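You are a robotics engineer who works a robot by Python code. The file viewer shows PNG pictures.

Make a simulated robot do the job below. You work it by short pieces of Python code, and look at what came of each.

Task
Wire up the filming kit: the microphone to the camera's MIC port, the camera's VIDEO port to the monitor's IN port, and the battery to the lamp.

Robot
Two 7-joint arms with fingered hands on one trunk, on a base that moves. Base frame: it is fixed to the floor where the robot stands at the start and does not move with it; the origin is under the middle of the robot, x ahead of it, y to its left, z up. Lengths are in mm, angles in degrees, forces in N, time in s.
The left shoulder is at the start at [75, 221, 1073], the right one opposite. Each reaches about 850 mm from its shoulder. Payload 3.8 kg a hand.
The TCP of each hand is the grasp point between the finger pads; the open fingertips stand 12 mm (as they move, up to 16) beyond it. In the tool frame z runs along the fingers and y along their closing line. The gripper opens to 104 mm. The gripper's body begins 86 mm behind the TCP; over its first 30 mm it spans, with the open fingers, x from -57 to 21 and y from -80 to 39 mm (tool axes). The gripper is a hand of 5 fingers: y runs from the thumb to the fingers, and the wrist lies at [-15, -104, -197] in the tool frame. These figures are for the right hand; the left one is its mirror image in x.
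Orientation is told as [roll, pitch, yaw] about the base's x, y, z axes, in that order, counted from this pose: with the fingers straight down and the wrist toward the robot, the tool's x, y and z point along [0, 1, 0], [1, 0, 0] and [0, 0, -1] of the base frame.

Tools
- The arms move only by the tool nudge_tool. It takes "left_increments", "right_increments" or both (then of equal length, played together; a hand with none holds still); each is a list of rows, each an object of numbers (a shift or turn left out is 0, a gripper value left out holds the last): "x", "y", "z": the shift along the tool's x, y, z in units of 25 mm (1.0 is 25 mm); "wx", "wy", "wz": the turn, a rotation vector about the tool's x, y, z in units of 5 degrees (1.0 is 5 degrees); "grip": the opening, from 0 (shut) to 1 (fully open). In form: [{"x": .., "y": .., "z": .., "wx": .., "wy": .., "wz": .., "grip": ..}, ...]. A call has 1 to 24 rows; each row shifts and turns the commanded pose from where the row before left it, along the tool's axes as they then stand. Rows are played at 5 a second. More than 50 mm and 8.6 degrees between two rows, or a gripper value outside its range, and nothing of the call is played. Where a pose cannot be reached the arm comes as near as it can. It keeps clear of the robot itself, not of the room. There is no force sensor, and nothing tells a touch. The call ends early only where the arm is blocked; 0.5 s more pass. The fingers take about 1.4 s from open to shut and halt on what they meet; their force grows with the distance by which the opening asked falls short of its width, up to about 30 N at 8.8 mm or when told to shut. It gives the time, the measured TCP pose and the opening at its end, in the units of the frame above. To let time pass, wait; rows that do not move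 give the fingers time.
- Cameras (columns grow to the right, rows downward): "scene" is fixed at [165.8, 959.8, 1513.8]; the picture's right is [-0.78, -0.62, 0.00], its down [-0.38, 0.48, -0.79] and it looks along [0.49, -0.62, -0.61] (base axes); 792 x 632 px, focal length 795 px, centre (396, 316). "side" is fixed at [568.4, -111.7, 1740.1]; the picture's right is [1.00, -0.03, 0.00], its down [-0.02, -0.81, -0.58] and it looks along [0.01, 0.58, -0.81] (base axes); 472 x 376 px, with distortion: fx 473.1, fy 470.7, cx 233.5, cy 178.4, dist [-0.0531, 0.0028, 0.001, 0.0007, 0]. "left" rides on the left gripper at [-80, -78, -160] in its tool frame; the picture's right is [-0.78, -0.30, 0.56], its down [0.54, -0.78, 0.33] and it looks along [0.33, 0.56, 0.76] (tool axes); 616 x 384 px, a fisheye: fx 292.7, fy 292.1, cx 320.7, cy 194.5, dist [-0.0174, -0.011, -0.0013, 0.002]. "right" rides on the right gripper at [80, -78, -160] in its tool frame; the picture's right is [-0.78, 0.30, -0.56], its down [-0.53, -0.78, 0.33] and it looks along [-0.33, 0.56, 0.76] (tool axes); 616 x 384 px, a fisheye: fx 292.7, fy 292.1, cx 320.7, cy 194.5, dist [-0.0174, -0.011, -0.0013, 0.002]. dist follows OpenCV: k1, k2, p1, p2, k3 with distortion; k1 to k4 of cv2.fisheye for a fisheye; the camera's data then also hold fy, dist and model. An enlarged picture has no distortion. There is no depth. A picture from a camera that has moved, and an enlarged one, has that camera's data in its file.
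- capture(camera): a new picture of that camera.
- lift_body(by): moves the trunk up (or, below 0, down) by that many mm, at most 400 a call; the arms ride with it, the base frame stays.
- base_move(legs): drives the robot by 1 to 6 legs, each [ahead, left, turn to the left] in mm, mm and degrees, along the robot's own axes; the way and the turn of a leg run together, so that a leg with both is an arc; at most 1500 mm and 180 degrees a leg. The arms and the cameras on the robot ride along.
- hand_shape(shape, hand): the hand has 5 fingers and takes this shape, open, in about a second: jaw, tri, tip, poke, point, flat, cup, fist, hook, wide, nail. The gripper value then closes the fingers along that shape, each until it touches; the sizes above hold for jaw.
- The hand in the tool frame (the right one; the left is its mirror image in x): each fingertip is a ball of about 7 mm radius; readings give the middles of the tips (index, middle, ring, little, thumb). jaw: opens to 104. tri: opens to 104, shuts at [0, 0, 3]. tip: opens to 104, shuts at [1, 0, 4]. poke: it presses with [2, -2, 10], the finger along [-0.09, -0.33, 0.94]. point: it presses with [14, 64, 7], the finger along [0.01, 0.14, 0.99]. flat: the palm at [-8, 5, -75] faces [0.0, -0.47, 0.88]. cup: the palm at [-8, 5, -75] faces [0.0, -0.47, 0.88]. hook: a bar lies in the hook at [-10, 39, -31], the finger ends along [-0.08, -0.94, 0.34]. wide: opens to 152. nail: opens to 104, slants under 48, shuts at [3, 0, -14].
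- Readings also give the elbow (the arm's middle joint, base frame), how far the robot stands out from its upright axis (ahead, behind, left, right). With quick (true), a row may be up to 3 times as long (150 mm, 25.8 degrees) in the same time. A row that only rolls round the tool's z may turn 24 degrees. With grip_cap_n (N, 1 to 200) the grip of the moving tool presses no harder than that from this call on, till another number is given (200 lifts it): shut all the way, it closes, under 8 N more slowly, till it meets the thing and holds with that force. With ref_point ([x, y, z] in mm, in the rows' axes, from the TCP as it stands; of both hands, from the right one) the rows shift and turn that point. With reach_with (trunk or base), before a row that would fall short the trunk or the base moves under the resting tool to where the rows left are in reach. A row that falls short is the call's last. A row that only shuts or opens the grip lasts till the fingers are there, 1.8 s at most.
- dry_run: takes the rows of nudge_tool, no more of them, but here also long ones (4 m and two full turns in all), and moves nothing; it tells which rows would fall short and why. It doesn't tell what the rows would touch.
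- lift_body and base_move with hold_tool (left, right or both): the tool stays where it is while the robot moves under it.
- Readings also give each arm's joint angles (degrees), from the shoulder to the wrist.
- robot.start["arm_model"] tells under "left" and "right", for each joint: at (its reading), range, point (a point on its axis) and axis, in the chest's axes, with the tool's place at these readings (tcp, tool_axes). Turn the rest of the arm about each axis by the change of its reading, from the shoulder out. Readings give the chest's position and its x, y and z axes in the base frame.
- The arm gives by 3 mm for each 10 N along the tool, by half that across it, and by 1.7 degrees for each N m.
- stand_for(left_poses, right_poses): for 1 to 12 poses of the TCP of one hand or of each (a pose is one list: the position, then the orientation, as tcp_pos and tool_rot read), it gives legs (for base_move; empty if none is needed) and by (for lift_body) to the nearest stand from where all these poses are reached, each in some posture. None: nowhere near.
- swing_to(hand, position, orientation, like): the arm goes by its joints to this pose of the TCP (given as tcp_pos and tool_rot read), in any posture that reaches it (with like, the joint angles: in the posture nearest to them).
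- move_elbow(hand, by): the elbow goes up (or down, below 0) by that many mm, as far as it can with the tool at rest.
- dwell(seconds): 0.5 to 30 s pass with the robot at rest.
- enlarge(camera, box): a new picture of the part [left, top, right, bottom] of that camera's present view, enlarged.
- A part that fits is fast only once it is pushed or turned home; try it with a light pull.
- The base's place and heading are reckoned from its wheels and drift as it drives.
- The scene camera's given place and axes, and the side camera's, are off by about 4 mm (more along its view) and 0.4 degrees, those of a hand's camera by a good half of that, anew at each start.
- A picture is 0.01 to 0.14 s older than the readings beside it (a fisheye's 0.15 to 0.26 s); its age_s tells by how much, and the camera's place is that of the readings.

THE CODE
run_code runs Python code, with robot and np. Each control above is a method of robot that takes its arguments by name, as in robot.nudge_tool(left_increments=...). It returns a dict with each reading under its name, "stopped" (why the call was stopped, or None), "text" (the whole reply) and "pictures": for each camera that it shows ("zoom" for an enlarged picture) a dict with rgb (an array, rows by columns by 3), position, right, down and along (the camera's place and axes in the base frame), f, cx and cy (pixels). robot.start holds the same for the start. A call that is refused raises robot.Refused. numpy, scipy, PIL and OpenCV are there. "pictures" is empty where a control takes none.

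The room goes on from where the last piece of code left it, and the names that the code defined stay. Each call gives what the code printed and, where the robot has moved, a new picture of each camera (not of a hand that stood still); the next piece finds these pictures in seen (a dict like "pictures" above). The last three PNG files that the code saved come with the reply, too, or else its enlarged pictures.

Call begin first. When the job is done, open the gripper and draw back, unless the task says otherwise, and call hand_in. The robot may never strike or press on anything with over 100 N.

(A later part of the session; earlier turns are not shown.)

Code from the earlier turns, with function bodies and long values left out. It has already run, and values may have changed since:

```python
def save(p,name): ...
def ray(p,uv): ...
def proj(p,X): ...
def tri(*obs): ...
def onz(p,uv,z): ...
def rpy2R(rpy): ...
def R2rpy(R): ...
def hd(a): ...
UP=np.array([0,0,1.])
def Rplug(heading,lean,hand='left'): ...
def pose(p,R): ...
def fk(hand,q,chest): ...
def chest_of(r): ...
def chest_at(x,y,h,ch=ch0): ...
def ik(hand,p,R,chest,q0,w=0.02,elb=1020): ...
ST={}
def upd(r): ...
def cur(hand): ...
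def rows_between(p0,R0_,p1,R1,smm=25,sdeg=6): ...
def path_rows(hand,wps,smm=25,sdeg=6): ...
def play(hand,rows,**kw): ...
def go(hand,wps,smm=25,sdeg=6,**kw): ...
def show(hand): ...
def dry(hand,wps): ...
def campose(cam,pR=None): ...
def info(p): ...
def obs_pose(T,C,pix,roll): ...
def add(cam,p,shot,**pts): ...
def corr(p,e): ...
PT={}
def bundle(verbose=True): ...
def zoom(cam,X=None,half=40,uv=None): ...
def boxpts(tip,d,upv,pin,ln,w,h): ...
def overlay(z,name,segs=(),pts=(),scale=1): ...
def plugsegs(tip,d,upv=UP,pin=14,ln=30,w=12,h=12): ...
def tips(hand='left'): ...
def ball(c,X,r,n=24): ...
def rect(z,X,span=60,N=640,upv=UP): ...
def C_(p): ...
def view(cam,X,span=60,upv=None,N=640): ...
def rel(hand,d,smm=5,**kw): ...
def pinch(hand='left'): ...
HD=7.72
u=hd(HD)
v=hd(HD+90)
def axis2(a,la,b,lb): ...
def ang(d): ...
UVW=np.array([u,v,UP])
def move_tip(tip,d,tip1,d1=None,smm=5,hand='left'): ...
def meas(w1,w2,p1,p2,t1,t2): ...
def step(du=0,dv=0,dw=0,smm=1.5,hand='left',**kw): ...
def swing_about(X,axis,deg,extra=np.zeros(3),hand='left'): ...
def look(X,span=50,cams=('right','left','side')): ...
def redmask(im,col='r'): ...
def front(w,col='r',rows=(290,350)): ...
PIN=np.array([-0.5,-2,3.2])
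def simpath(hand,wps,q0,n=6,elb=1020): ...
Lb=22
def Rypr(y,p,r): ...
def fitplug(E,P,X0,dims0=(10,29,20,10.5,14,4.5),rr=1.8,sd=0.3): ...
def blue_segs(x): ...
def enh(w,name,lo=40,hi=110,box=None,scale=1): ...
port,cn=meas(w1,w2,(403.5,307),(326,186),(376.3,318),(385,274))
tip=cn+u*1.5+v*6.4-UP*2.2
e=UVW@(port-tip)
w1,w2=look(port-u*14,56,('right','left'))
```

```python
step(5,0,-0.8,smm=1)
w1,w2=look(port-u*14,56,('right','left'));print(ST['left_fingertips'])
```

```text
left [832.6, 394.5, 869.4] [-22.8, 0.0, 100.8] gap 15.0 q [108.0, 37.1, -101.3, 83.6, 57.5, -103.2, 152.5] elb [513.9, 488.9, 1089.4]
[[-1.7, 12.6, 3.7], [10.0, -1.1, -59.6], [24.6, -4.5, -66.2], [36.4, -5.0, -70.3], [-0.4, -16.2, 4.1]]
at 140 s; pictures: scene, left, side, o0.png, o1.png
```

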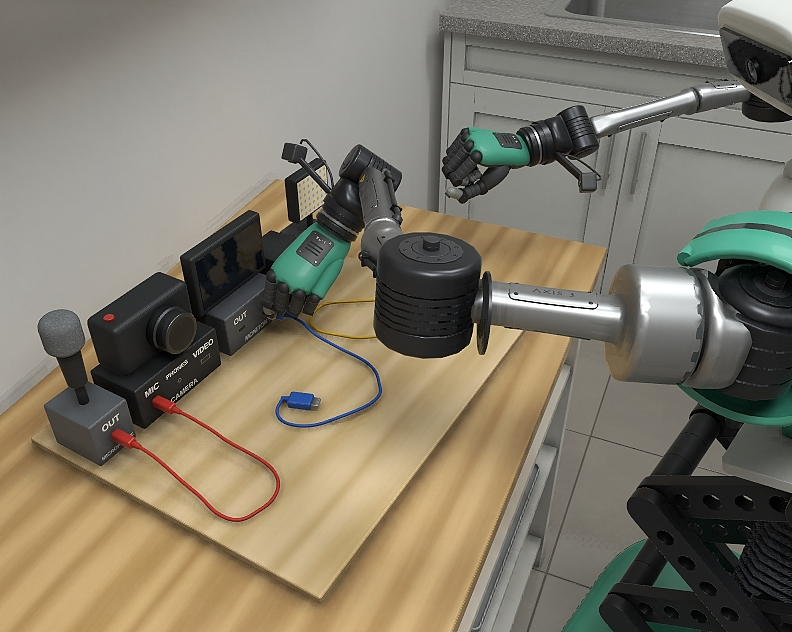

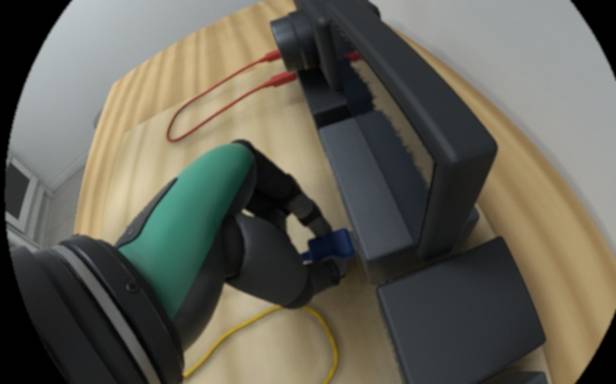

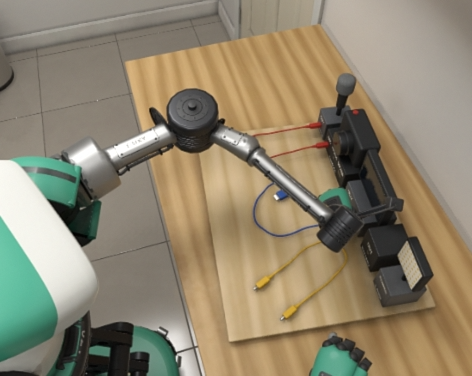

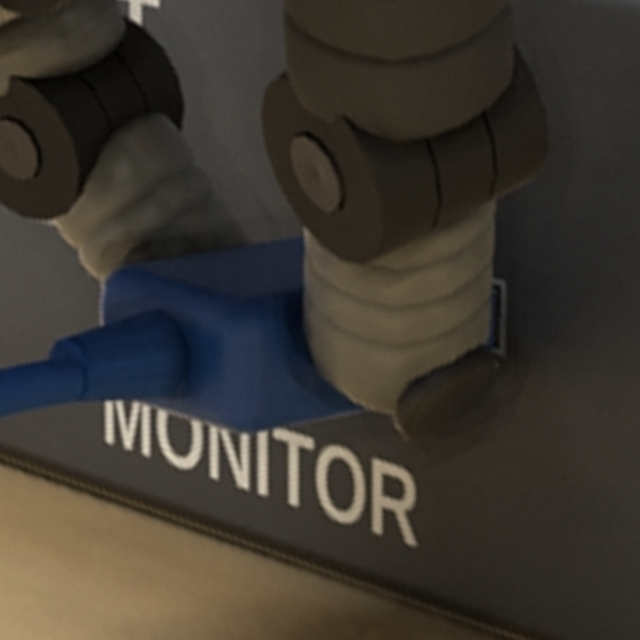

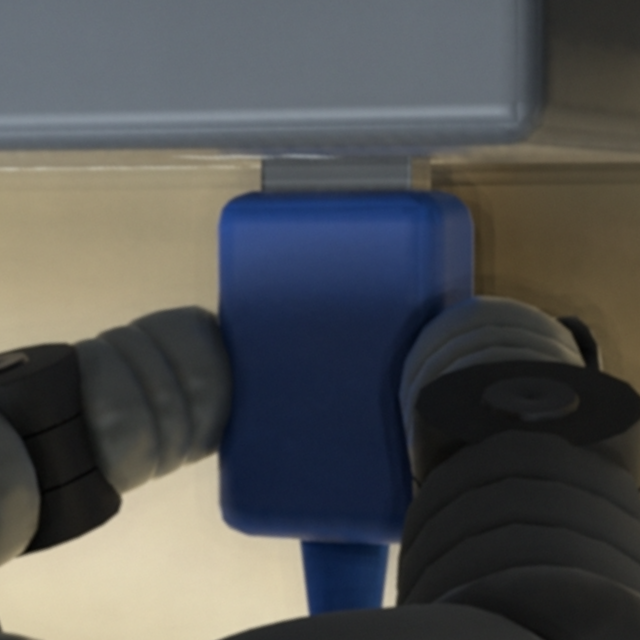

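```python
step(5,0,-0.3,smm=1)
w1,w2,w3=look(port-u*14,56,('right','left','scene'));print(ST['left_fingertips'])
```

```text
left [834.7, 394.8, 870.6] [-22.9, -0.1, 100.9] gap 15.0 q [107.9, 36.7, -101.2, 82.6, 57.5, -102.9, 152.1] elb [516.2, 484.5, 1088.3]
[[-1.7, 12.6, 3.7], [10.0, -1.1, -59.6], [24.6, -4.5, -66.2], [36.4, -5.0, -70.3], [0.7, -15.8, 1.6]]
at 142 s; pictures: scene, side, o0.png, o1.png, o2.png
```

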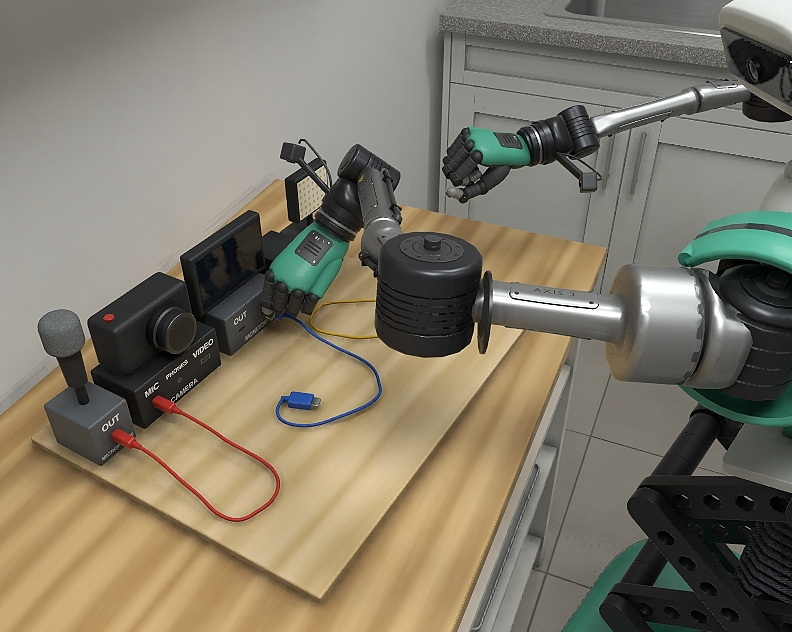

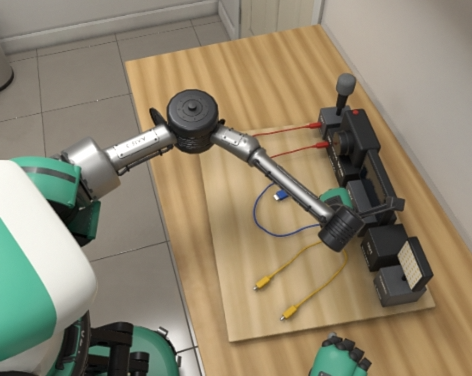

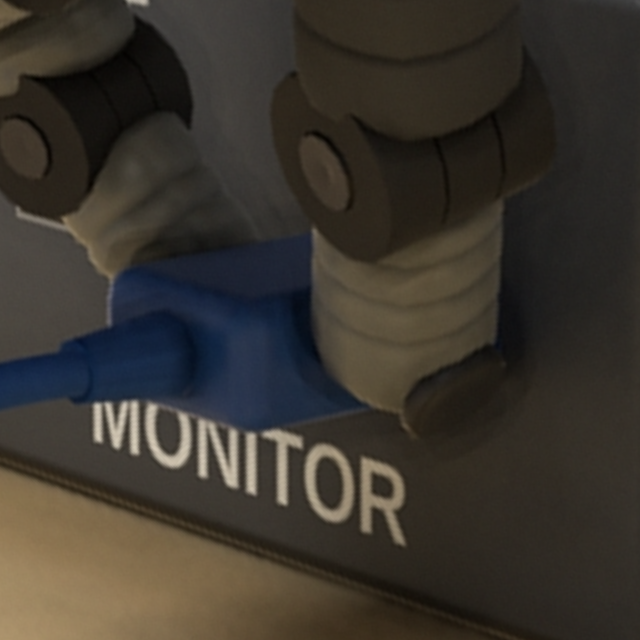

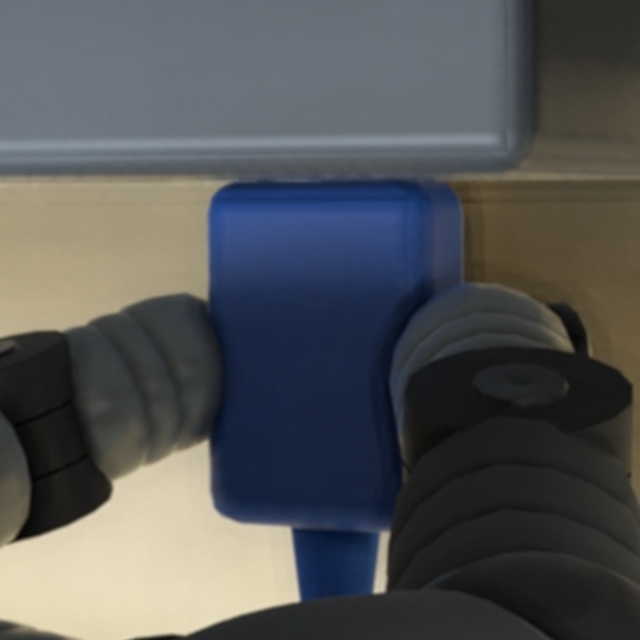

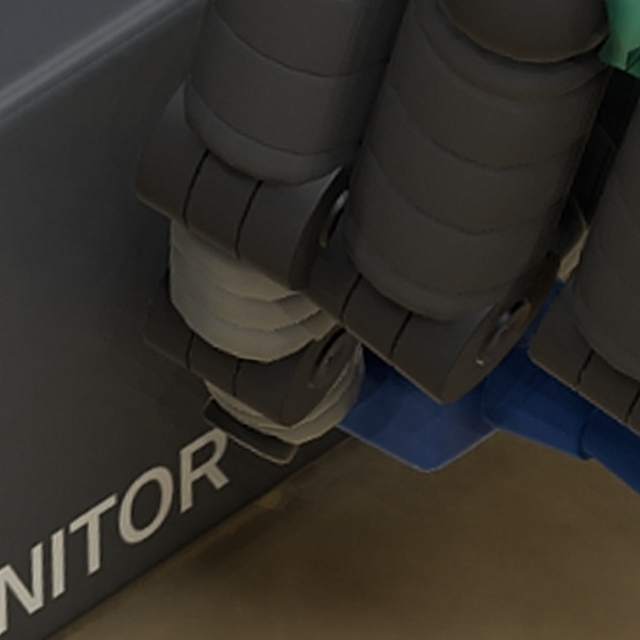

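```python
def rearcorner(w,col='b',box=(390,440,470,490)):
    m=redmask(w['rgb'],col)[box[1]:box[3],box[0]:box[2]]>0.5
    ys,xs=np.nonzero(m);yb=ys.max();return (xs[ys>=yb-2].mean()+box[0]).round(1),yb+box[1]
print('now',rearcorner(w3))
step(2,smm=1);w3=view('scene',port-u*14,56);print('push',rearcorner(w3));overlay(view('left',port-u*14,56,upv=u),'o0.png')
step(-7,0,0.8,smm=2);w3=view('scene',port-u*14,56);print('unloaded',rearcorner(w3))
step(-3,0,0.3,smm=1);w3=view('scene',port-u*14,56);print('pull',rearcorner(w3),ST['left_fingertips']);overlay(view('left',port-u*14,56,upv=u),'o1.png');overlay(w3,'o2.png')
```

```text
now (np.float64(427.8), np.int64(467))
left [835.2, 395.0, 870.7] [-22.7, 0.0, 100.8] gap 15.0 q [107.8, 36.5, -101.2, 82.2, 57.5, -102.8, 151.8] elb [516.2, 484.5, 1088.3]
push (np.float64(427.4), np.int64(466))
left [834.5, 394.8, 870.8] [-23.0, 0.1, 100.9] gap 15.0 q [107.9, 36.8, -101.9, 83.1, 57.7, -102.6, 152.7] elb [514.7, 487.2, 1090.1]
unloaded (np.float64(427.0), np.int64(466))
left [831.8, 394.1, 869.9] [-23.0, 0.2, 101.0] gap 15.2 q [107.9, 37.3, -101.8, 83.9, 57.6, -102.8, 153.1] elb [513.9, 488.3, 1089.8]
pull (np.float64(421.7), np.int64(471)) [[-3.6, 12.6, 3.8], [10.0, -1.1, -59.6], [24.6, -4.5, -66.2], [36.4, -5.0, -70.3], [0.2, -15.6, 2.2]]
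at 144 s; pictures: scene, side, o0.png, o1.png, o2.png
```

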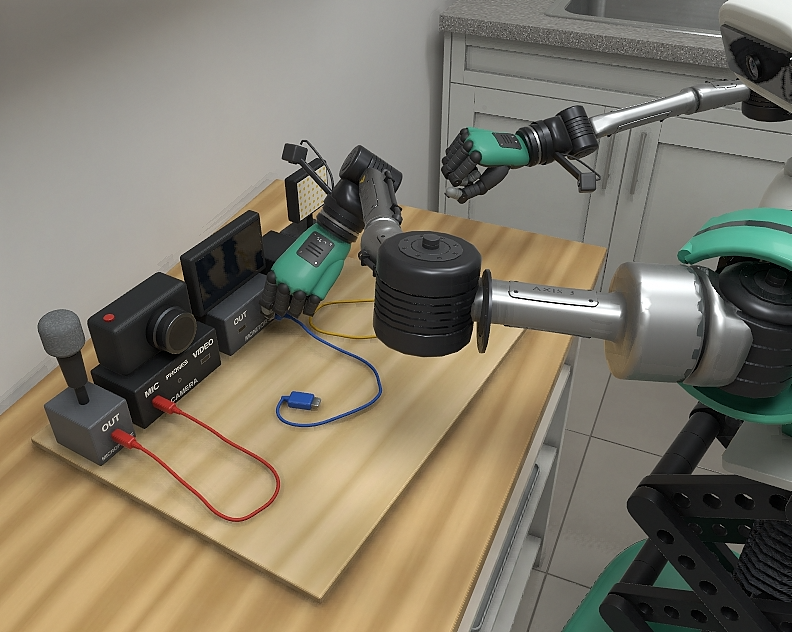

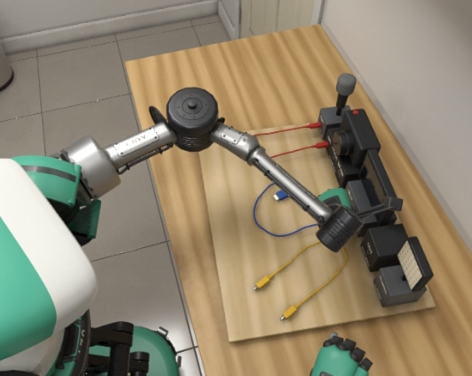

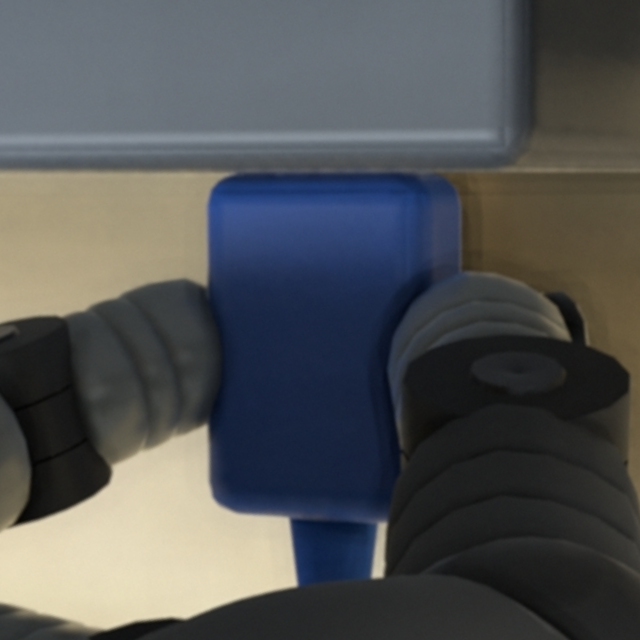

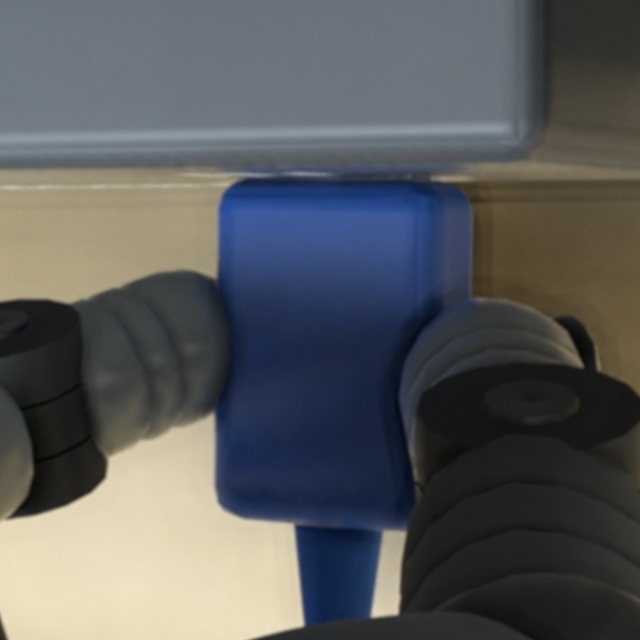

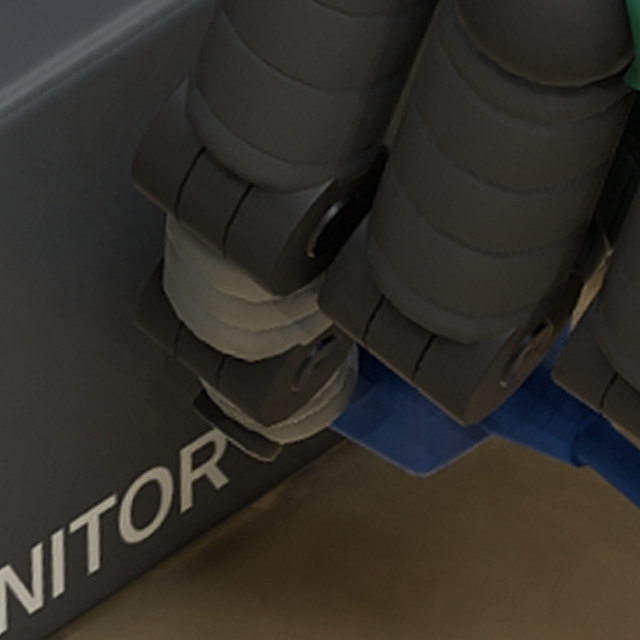

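```python
step(6,0,-0.4,smm=2);w3=view('scene',port-u*14,56);print('push',rearcorner(w3))
step(-4,0,0.4,smm=2)
upd(robot.nudge_tool(left_increments=[{'grip':0.32},{}]));show('left')
step(-8,0,25,smm=6)
w3=view('scene',port-u*14,56);print('released',rearcorner(w3))
p,R=cur('left')
go('left',[(p-u*60+UP*50+v*20,Rplug(-25,Lb))],smm=15,sdeg=4)
portIN=port.copy()
overlay(view('right',PT['monin']-u*12,70),'o0.png')
gb=np.array([704,487,840.])
wbs=view('scene',gb,110,N=800);overlay(wbs,'o1.png')
wbr=view('right',gb,110,N=800);overlay(wbr,'o2.png')
```

```text
left [833.8, 395.3, 870.0] [-22.8, 0.1, 100.9] gap 14.8 q [107.6, 36.5, -101.7, 82.4, 57.6, -102.4, 152.3] elb [517.6, 484.2, 1089.2]
push (np.float64(426.7), np.int64(476))
left [832.3, 393.8, 869.6] [-22.9, 0.1, 100.7] gap 14.8 q [107.7, 37.1, -101.5, 83.4, 57.4, -102.7, 152.7] elb [512.8, 488.2, 1089.6]
left [832.4, 393.9, 869.1] [-22.9, 0.1, 100.9] gap 33.9 q [107.6, 37.0, -101.5, 83.3, 57.4, -102.7, 152.7] elb [512.8, 488.2, 1089.6]
left [825.5, 393.2, 894.7] [-23.1, 0.2, 100.8] gap 33.9 q [109.5, 38.3, -100.0, 85.9, 58.2, -105.5, 152.1] elb [510.4, 495.5, 1100.1]
released (np.float64(427.2), np.int64(476))
left [762.5, 405.5, 944.0] [-22.2, 0.0, 65.1] gap 33.9 q [117.6, 64.9, -98.5, 116.9, 55.2, -91.0, 123.1] elb [410.5, 587.6, 1109.4]
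at 152 s; pictures: scene, left, side, o0.png, o1.png, o2.png
```

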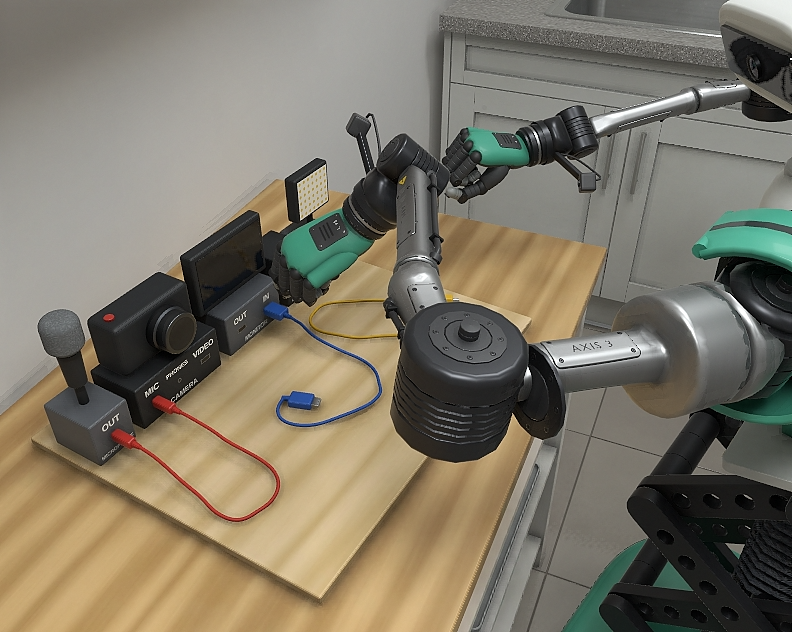

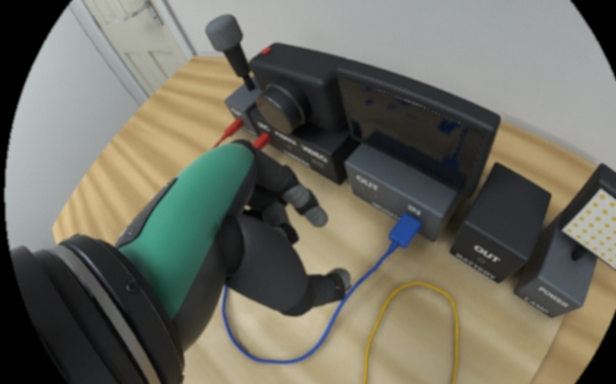

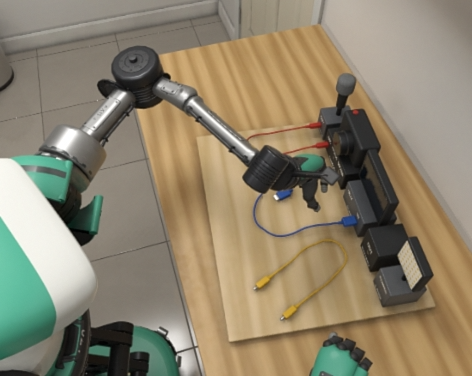

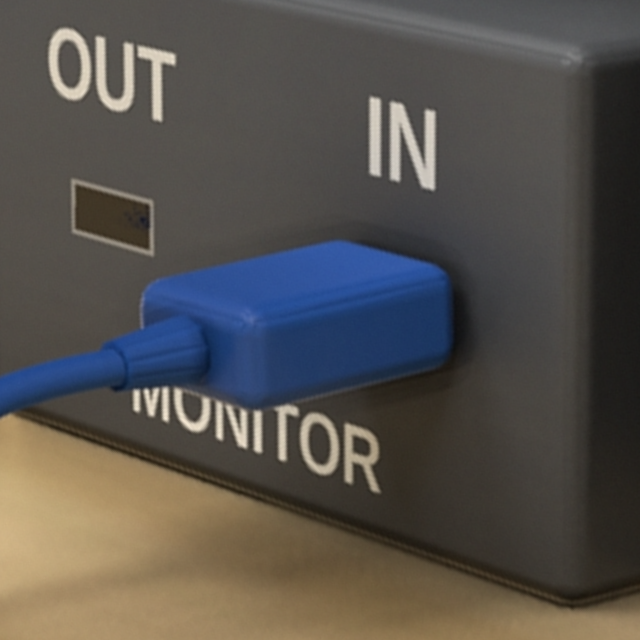

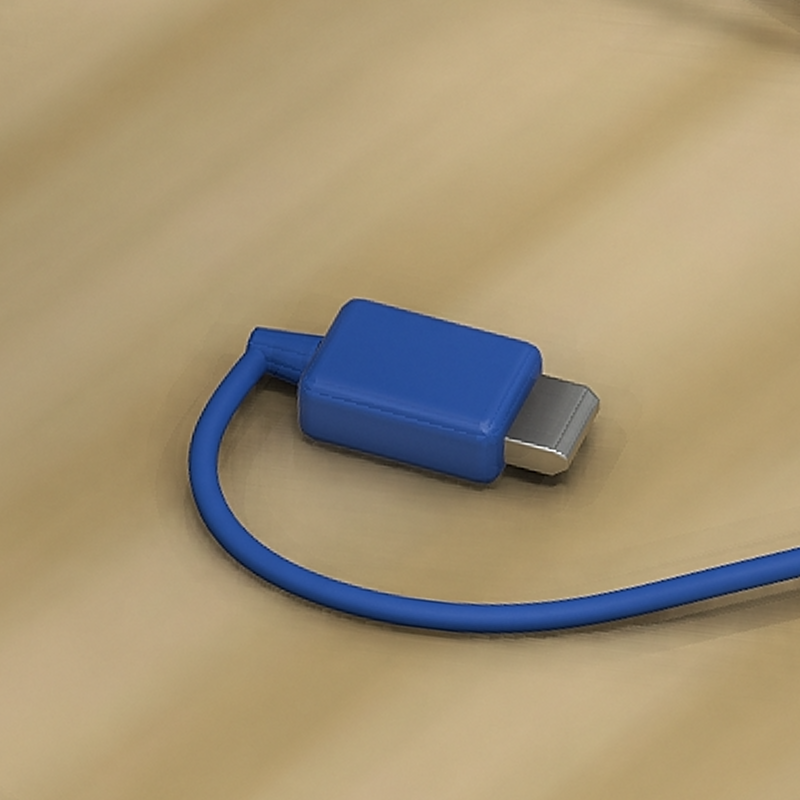

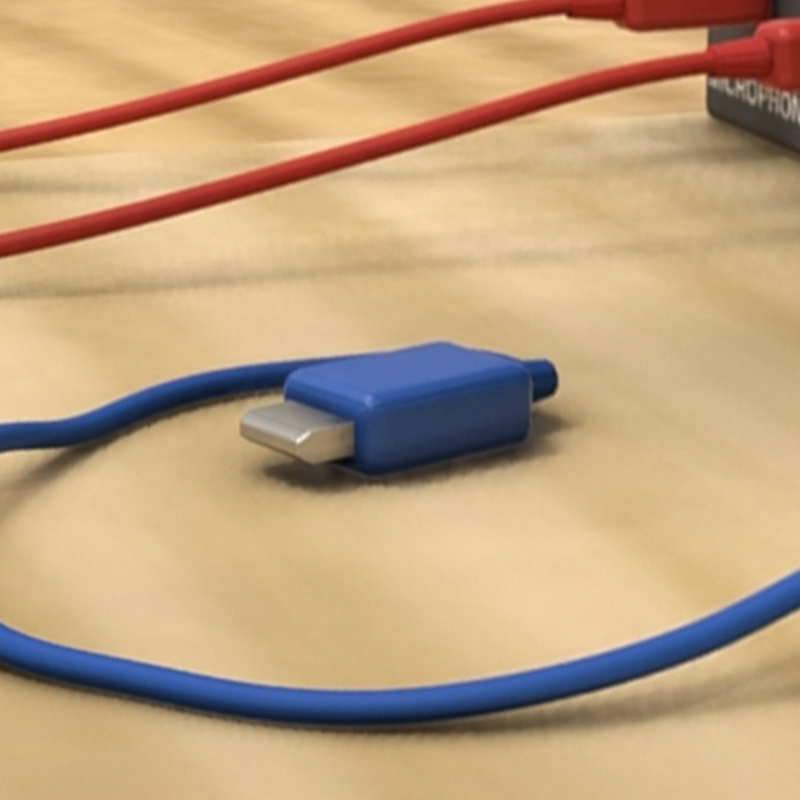

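```python
tp=[tri((wbs,a),(wbr,b)) for a,b in [((355,299),(530,366)),((541,346),(368,402)),((492,432),(287,376)),((302,385),(440,342))]]
for t in tp: print(t)
TP=np.array([t[0] for t in tp]);d=(TP[1]+TP[2]-TP[0]-TP[3]);hb2=ang(d/np.linalg.norm(d))[0];cb2=TP.mean(0);print(hb2,cb2)
TP2=np.array([onz(wbs,a,844.2) for a in[(355,299),(541,346),(492,432),(302,385)]]);d=(TP2[1]+TP2[2]-TP2[0]-TP2[3]);print(ang(d/np.linalg.norm(d)),TP2.mean(0))
hb2=ang(d/np.linalg.norm(d))[0];cb2=TP2.mean(0)
for uv in[(400,612),(300,585),(215,520)]:
    c=onz(wbs,uv,836)-cb2;print('cable',c@hd(hb2),c@hd(hb2+90))
Lb2=25
Rb2=Rplug(hb2,Lb2);gb2=cb2-hd(hb2)*3.5;gb2[2]=843;pb2=gb2-Rb2@PIN
wps=[([710,450,960],Rplug(-90,Lb2)),(pb2+[0,0,100],Rb2),(pb2+[0,0,11],Rb2)]
simpath('left',wps,ST['left_joint angles']);dry('left',wps)
print('wrist',pb2+Rb2@np.array([15,-104,-197]))
```

```text
(array([720.38, 481.2 , 844.98]), array([0.69, 0.69]))
(array([695.54, 468.75, 845.04]), array([0.29, 0.29]))
(array([687.63, 485.1 , 844.65]), array([0.34, 0.34]))
(array([711.88, 498.19, 844.69]), array([0.35, 0.35]))
-152.52 [703.86 483.31 844.84]
(np.float64(-152.03), np.float64(0.0)) [703.83 483.04 844.2 ]
cable 10.929272103080157 -38.49958869803925
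cable -3.4875019595699874 -38.31107436359389
cable -18.805208833670815 -30.52810080670026
[710 450 960] [-25.   0.   0.] [109.  91. -87. 110. 101. -56.  26.] 0.0 [ 290.  626. 1080.]
[709. 484. 946.] [-25.   0. -62.] [ 99.  63. -75.  62. 127. -99. -48.] 0.0 [ 423.  581. 1071.]
[709. 484. 857.] [-25.   0. -62.] [ 86.  63. -71.  62. 125. -92. -55.] 0.0 [ 419.  580. 1038.]
every row is in reach
left fingertips at the last pose, as now bent (base frame): [[719.0, 462.0, 854.0], [731.0, 500.0, 897.0], [747.0, 511.0, 898.0], [758.0, 518.0, 898.0], [696.0, 505.0, 855.0]]
wrist [ 746.22  621.03 1017.89]
at 152 s; pictures: scene, side
```

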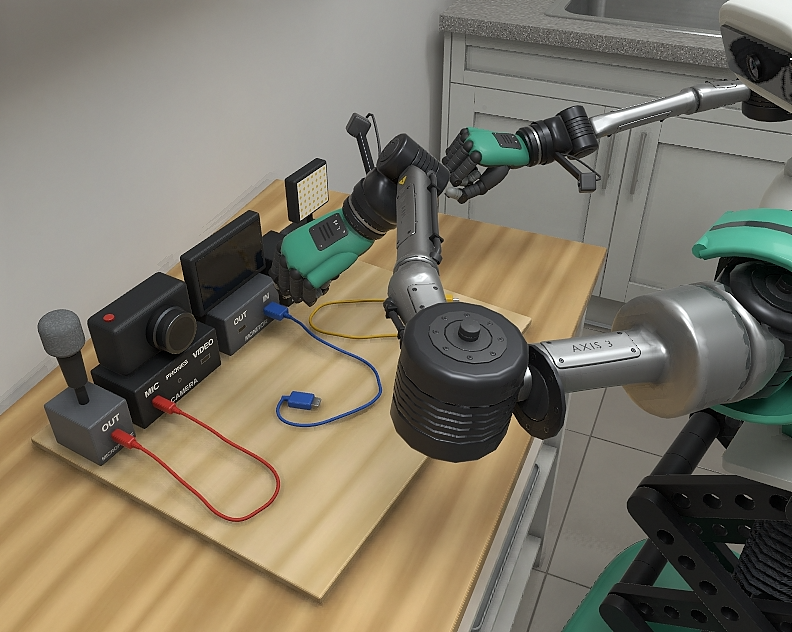

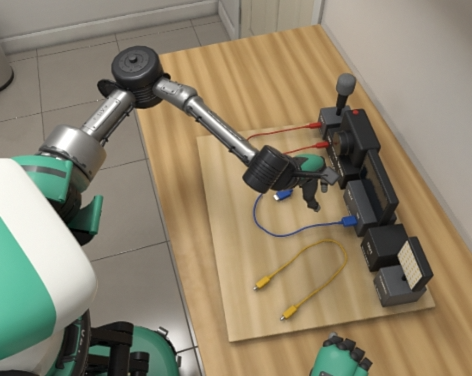

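```python
upd(robot.nudge_tool(left_increments=[{'grip':0.29}]))
go('left',wps[:2],smm=15,sdeg=5);go('left',wps[2:],smm=10)
w1=view('right',gb2,90);w2=view('left',gb2,90)
tb=cb2+hd(hb2)*24.5;tb[2]=839.3
for i,w in enumerate((w1,w2)):
    overlay(w,f'o{i}.png',ball(w,tips()[0],7)+ball(w,tips()[4],7)+plugsegs(tb,hd(hb2),pin=9.5,w=20,h=11),[gb2])
overlay(view('side',[790,540,930],250,N=640),'o2.png')
```

```text
left [709.2, 483.3, 945.7] [-25.0, 0.2, -61.8] gap 29.5 q [111.5, 63.5, -95.7, 62.1, 136.1, -94.6, -51.6] elb [417.3, 580.2, 1097.7]
left [709.7, 482.4, 857.6] [-25.2, 0.2, -62.4] gap 29.5 q [101.8, 62.8, -97.3, 61.2, 137.0, -87.2, -59.7] elb [423.2, 578.5, 1072.3]
at 161 s; pictures: scene, left, side, o0.png, o1.png, o2.png
```

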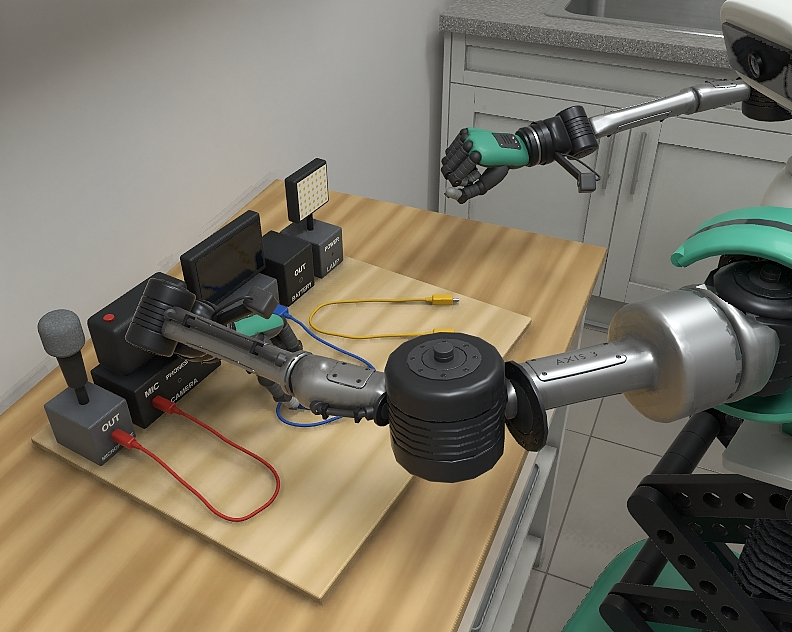

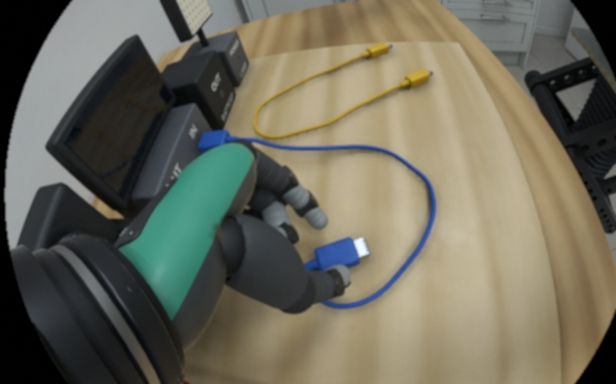

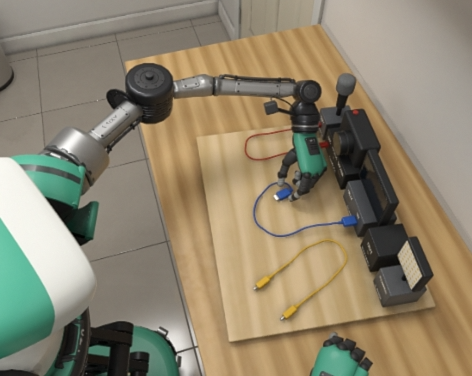

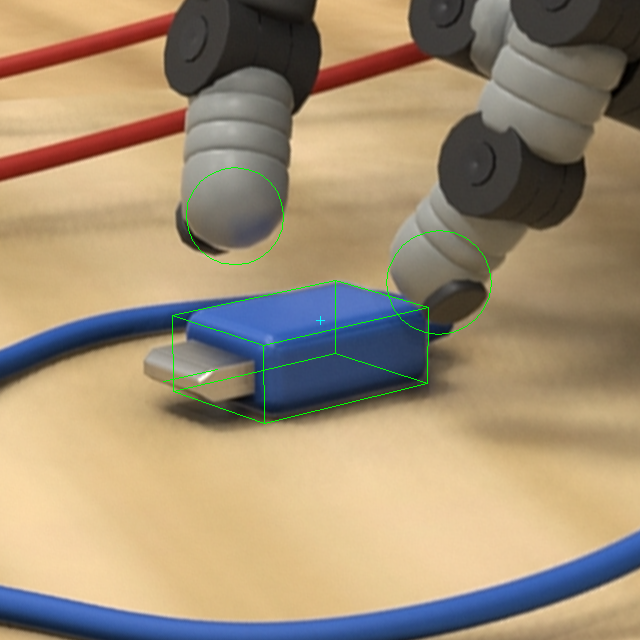

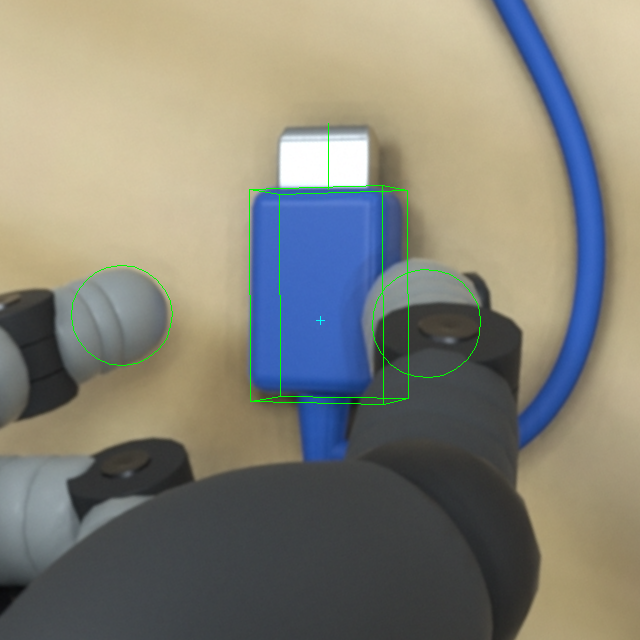

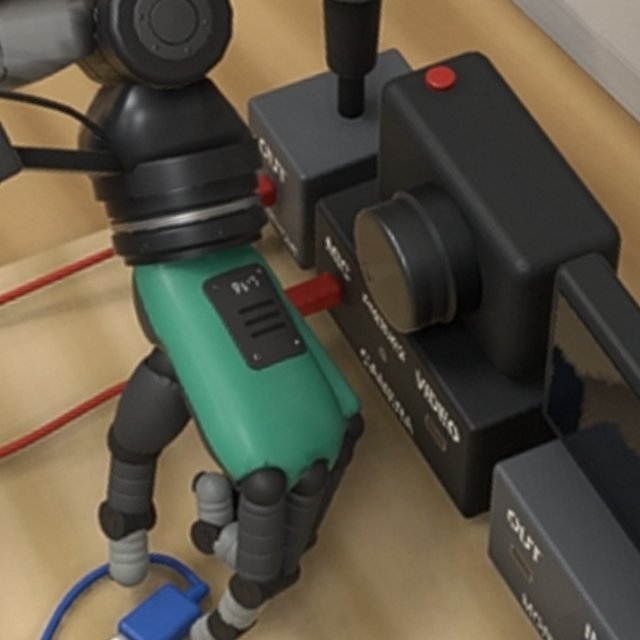

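```python
p,R=cur('left');pb=np.array([p[0],p[1],pb2[2]])
go('left',[(pb+[0,0,4],Rb2)],smm=3);go('left',[(pb+[0,0,-1.2],Rb2)],smm=2)
overlay(view('right',gb2,70),'o0.png')
upd(robot.nudge_tool(left_increments=[{'grip':0.0},{},{}],grip_cap_n=12));show('left')
upd(robot.nudge_tool(left_increments=[{'grip':0.0},{},{}],grip_cap_n=22));show('left');print(ST['left_fingertips'])
rel('left',[0,0,20],smm=5)
w1=view('right',pinch(),70);w2=view('left',pinch(),70);overlay(w1,'o1.png');overlay(w2,'o2.png')
```

```text
left [709.6, 484.7, 849.8] [-25.1, -0.3, -61.9] gap 29.5 q [100.6, 63.0, -97.1, 61.1, 137.5, -86.2, -60.5] elb [418.7, 580.4, 1069.7]
left [710.5, 481.0, 847.0] [-24.6, 0.3, -61.8] gap 29.5 q [100.5, 63.0, -97.1, 61.8, 136.7, -85.3, -60.0] elb [418.7, 580.4, 1069.7]
left [710.6, 480.6, 846.8] [-24.7, 0.2, -61.9] gap 18.6 q [100.4, 63.0, -97.1, 61.9, 136.7, -85.2, -60.0] elb [418.7, 580.4, 1069.7]
left [710.4, 482.0, 846.6] [-24.7, 0.3, -61.9] gap 17.6 q [100.4, 63.0, -97.1, 61.9, 136.7, -85.2, -60.0] elb [418.7, 580.4, 1069.7]
[[-2.1, 14.6, 4.3], [8.3, -3.9, -57.8], [24.8, -5.1, -64.0], [37.1, -6.3, -69.7], [-1.0, -15.0, 2.1]]
left [709.7, 480.2, 866.1] [-24.5, 0.3, -61.9] gap 17.6 q [102.1, 63.7, -95.9, 62.9, 135.9, -86.9, -58.0] elb [419.5, 581.8, 1073.4]
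at 166 s; pictures: scene, left, side, o0.png, o1.png, o2.png
```

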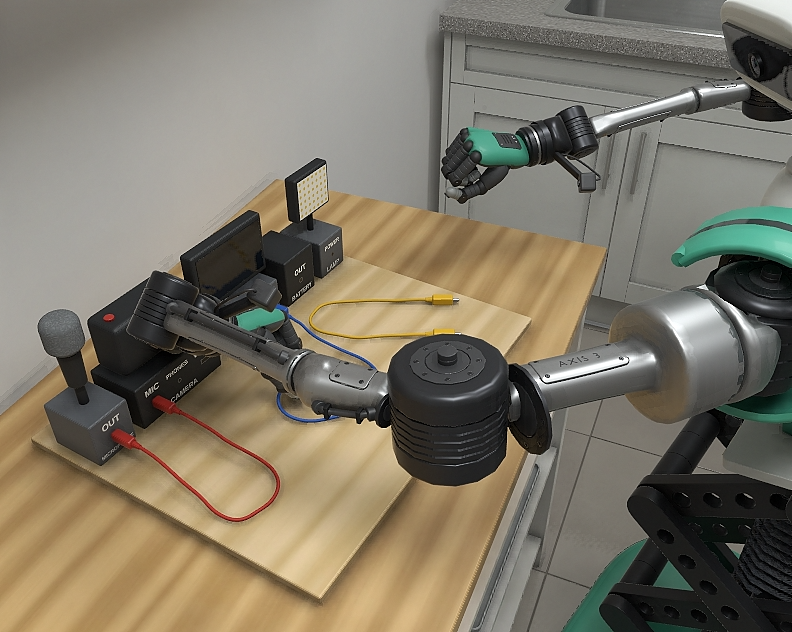

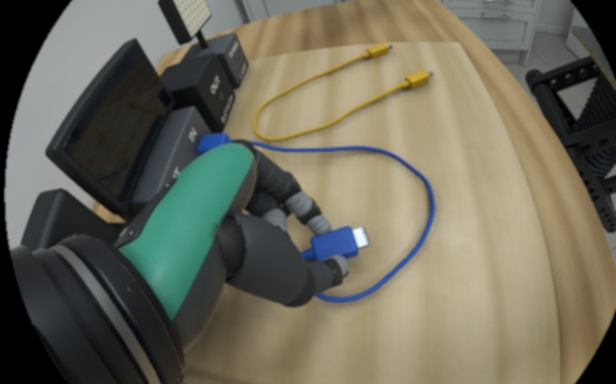

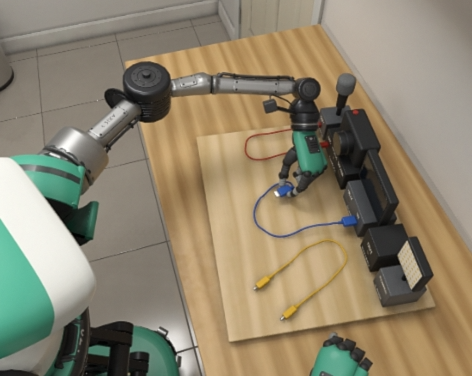

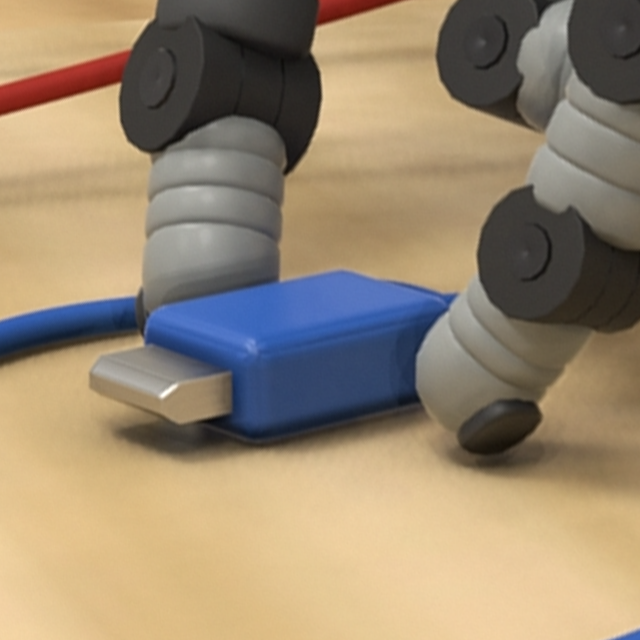

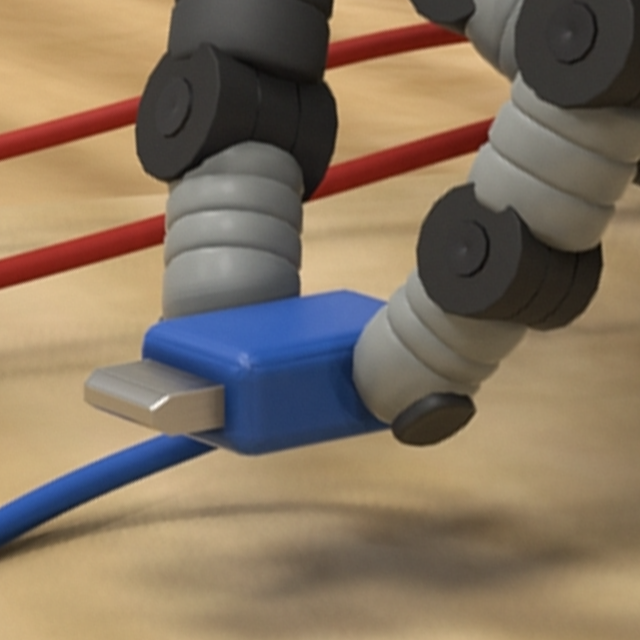

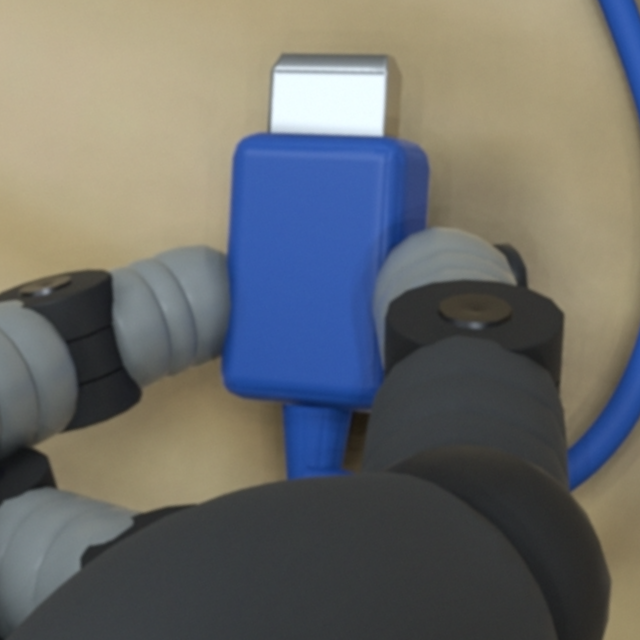

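```python
RIv=Rplug(HD+1.5,Lb2)
tgt=PT['video']-u*(22+28)+UP*4+v*2.5
rel('left',[-3,0,22],smm=7)
go('left',[([712,490,890],Rplug(-80,Lb2))],smm=10,sdeg=4)
go('left',[([750,508,884],Rplug(-25,Lb2))],smm=10,sdeg=4)
go('left',[(tgt-RIv@PIN,RIv)],smm=8,sdeg=3)
w1,w2=look(PT['video']-u*30,90,('right','left'));print(ST['left_fingertips'])
w1z=view('right',PT['video']-u*48,54,N=800);overlay(w1z,'o2.png')
```

```text
left [707.0, 480.8, 887.5] [-24.7, 0.3, -61.8] gap 17.6 q [106.0, 64.7, -97.8, 64.4, 136.5, -88.2, -56.3] elb [412.2, 586.1, 1081.4]
left [712.4, 491.4, 889.2] [-25.2, 0.0, 9.8] gap 18.1 q [104.8, 95.4, -93.2, 110.7, 93.5, -45.0, 32.0] elb [270.2, 625.1, 1071.0]
left [749.6, 507.7, 884.4] [-24.9, -0.1, 65.0] gap 18.1 q [100.5, 82.5, -89.7, 118.0, 46.1, -75.9, 115.3] elb [334.6, 619.8, 1068.7]
left [781.0, 516.6, 870.2] [-24.8, 0.1, 99.2] gap 18.1 q [100.5, 62.3, -91.3, 100.6, 46.5, -100.0, 143.4] elb [430.3, 581.4, 1064.3]
[[0.2, 15.4, 2.8], [8.4, -2.2, -58.7], [24.9, -3.5, -65.8], [37.3, -4.7, -70.7], [-1.3, -16.0, 3.1]]
at 178 s; pictures: scene, left, side, o0.png, o1.png, o2.png
```

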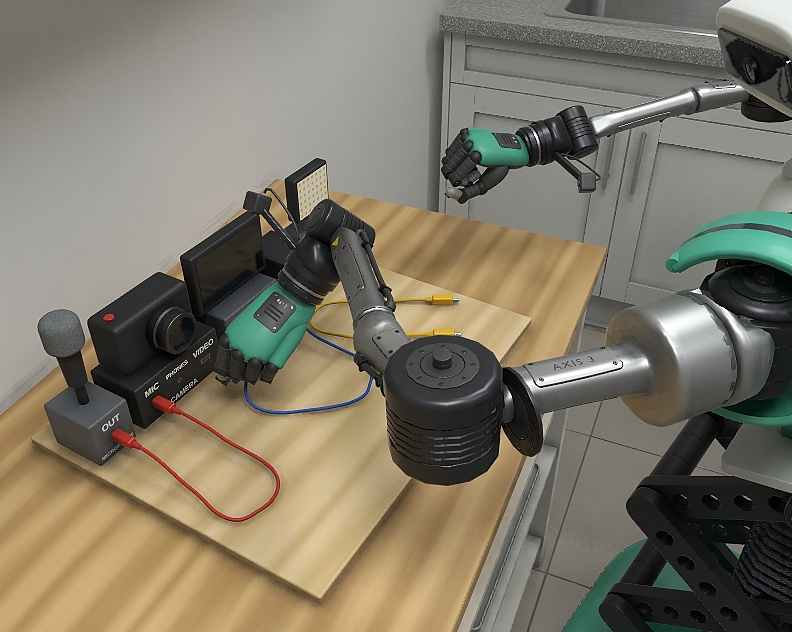

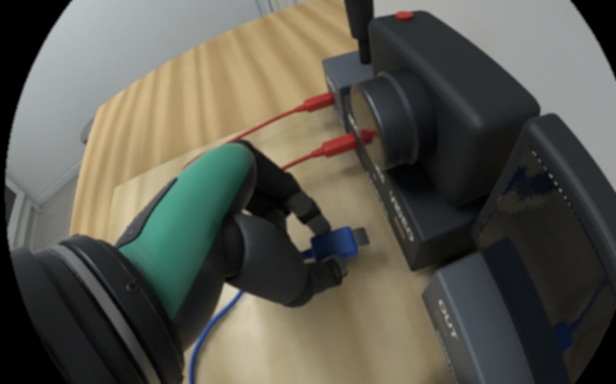

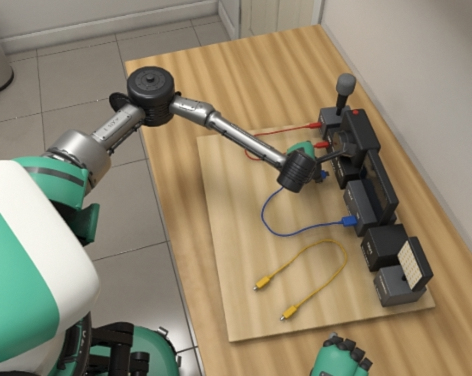

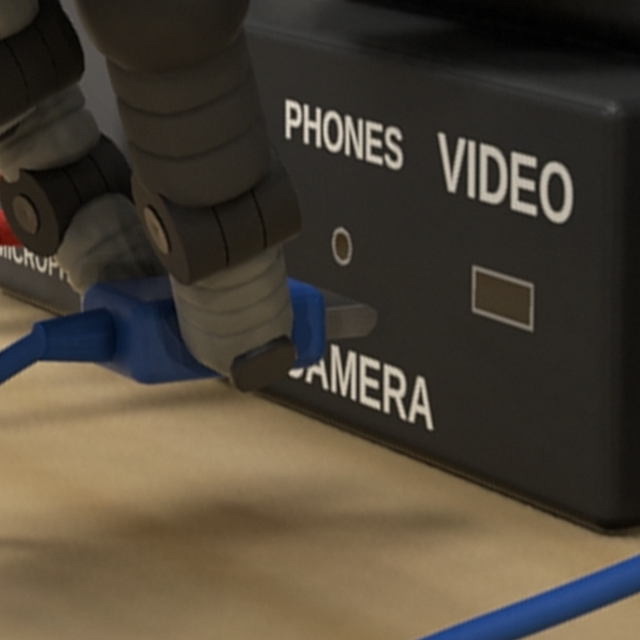

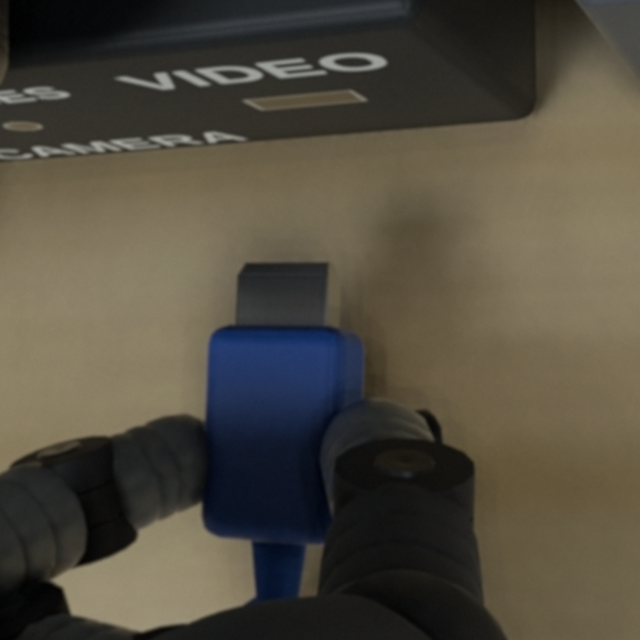

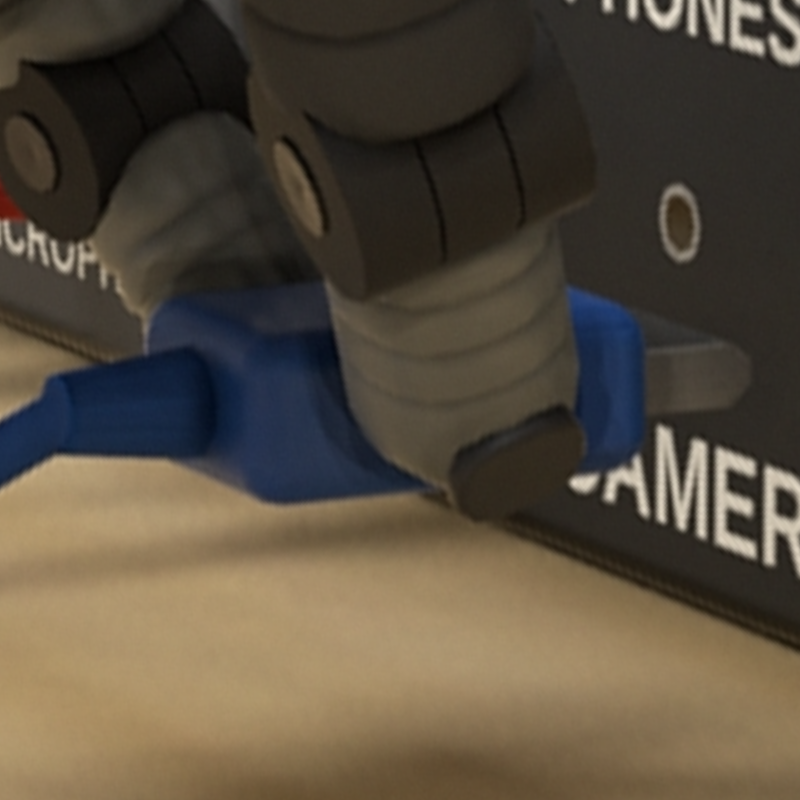

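```python
port,e=tri((w1,(503,298.5)),(w2,(305.5,100)));print(port,e)
X0=tri((w1z,(751,372)),(w2,(331,263)))[0]+v*6.4
E=[(w2,'tx',(1,1),[(238,280),(236,322)]),(w2,'tx',(-1,-1),[(340.5,285),(340,325)]),(w2,'bx',(1,1),[(208.5,350),(203,515)]),(w2,'bx',(-1,-1),[(363,350),(363,395)]),
   (w2,'ty',0,[(247,263),(326,263)]),(w2,'by',(1,1),[(235,326),(325,327)]),(w2,'by',(-1,1),[(230,538),(310,543)]),
   (w1z,'bx',(-1,-1),[(295,502),(415,491),(590,473)]),(w1z,'by',(-1,-1),[(185,463),(250,497)]),(w1z,'bx',(1,1),[(185,294),(320,283)]),(w1z,'bz',(-1,1),[(148,335),(147,350)]),(w1z,'bz',(1,-1),[(644,335),(646,430)]),(w1z,'ax',0,[(55,416)]),
   (w1z,'tx',(-1,-1),[(652,415),(728,408)]),(w1z,'tx',(-1,1),[(650,349),(722,341)])]
x=fitplug(E,[(w1z,'tipR',(751,372))],X0,dims0=(9.5,29.5,20.2,11.2,12.8,4.4))
print(UVW@(port-x[:3]))
overlay(w1z,'o0.png',blue_segs(x));overlay(w2,'o1.png',blue_segs(x))
```

```text
[834.78 523.26 862.98] [0.11 0.11]
tip [811.26 522.37 863.41] yaw,pitch,roll [-1.84 -0.13  1.03] dims [ 9.26 29.44 20.26 11.01 13.68  4.71] rms 0.91
[23.43 -2.28 -0.43]
at 178 s; pictures: o0.png, o1.png
```

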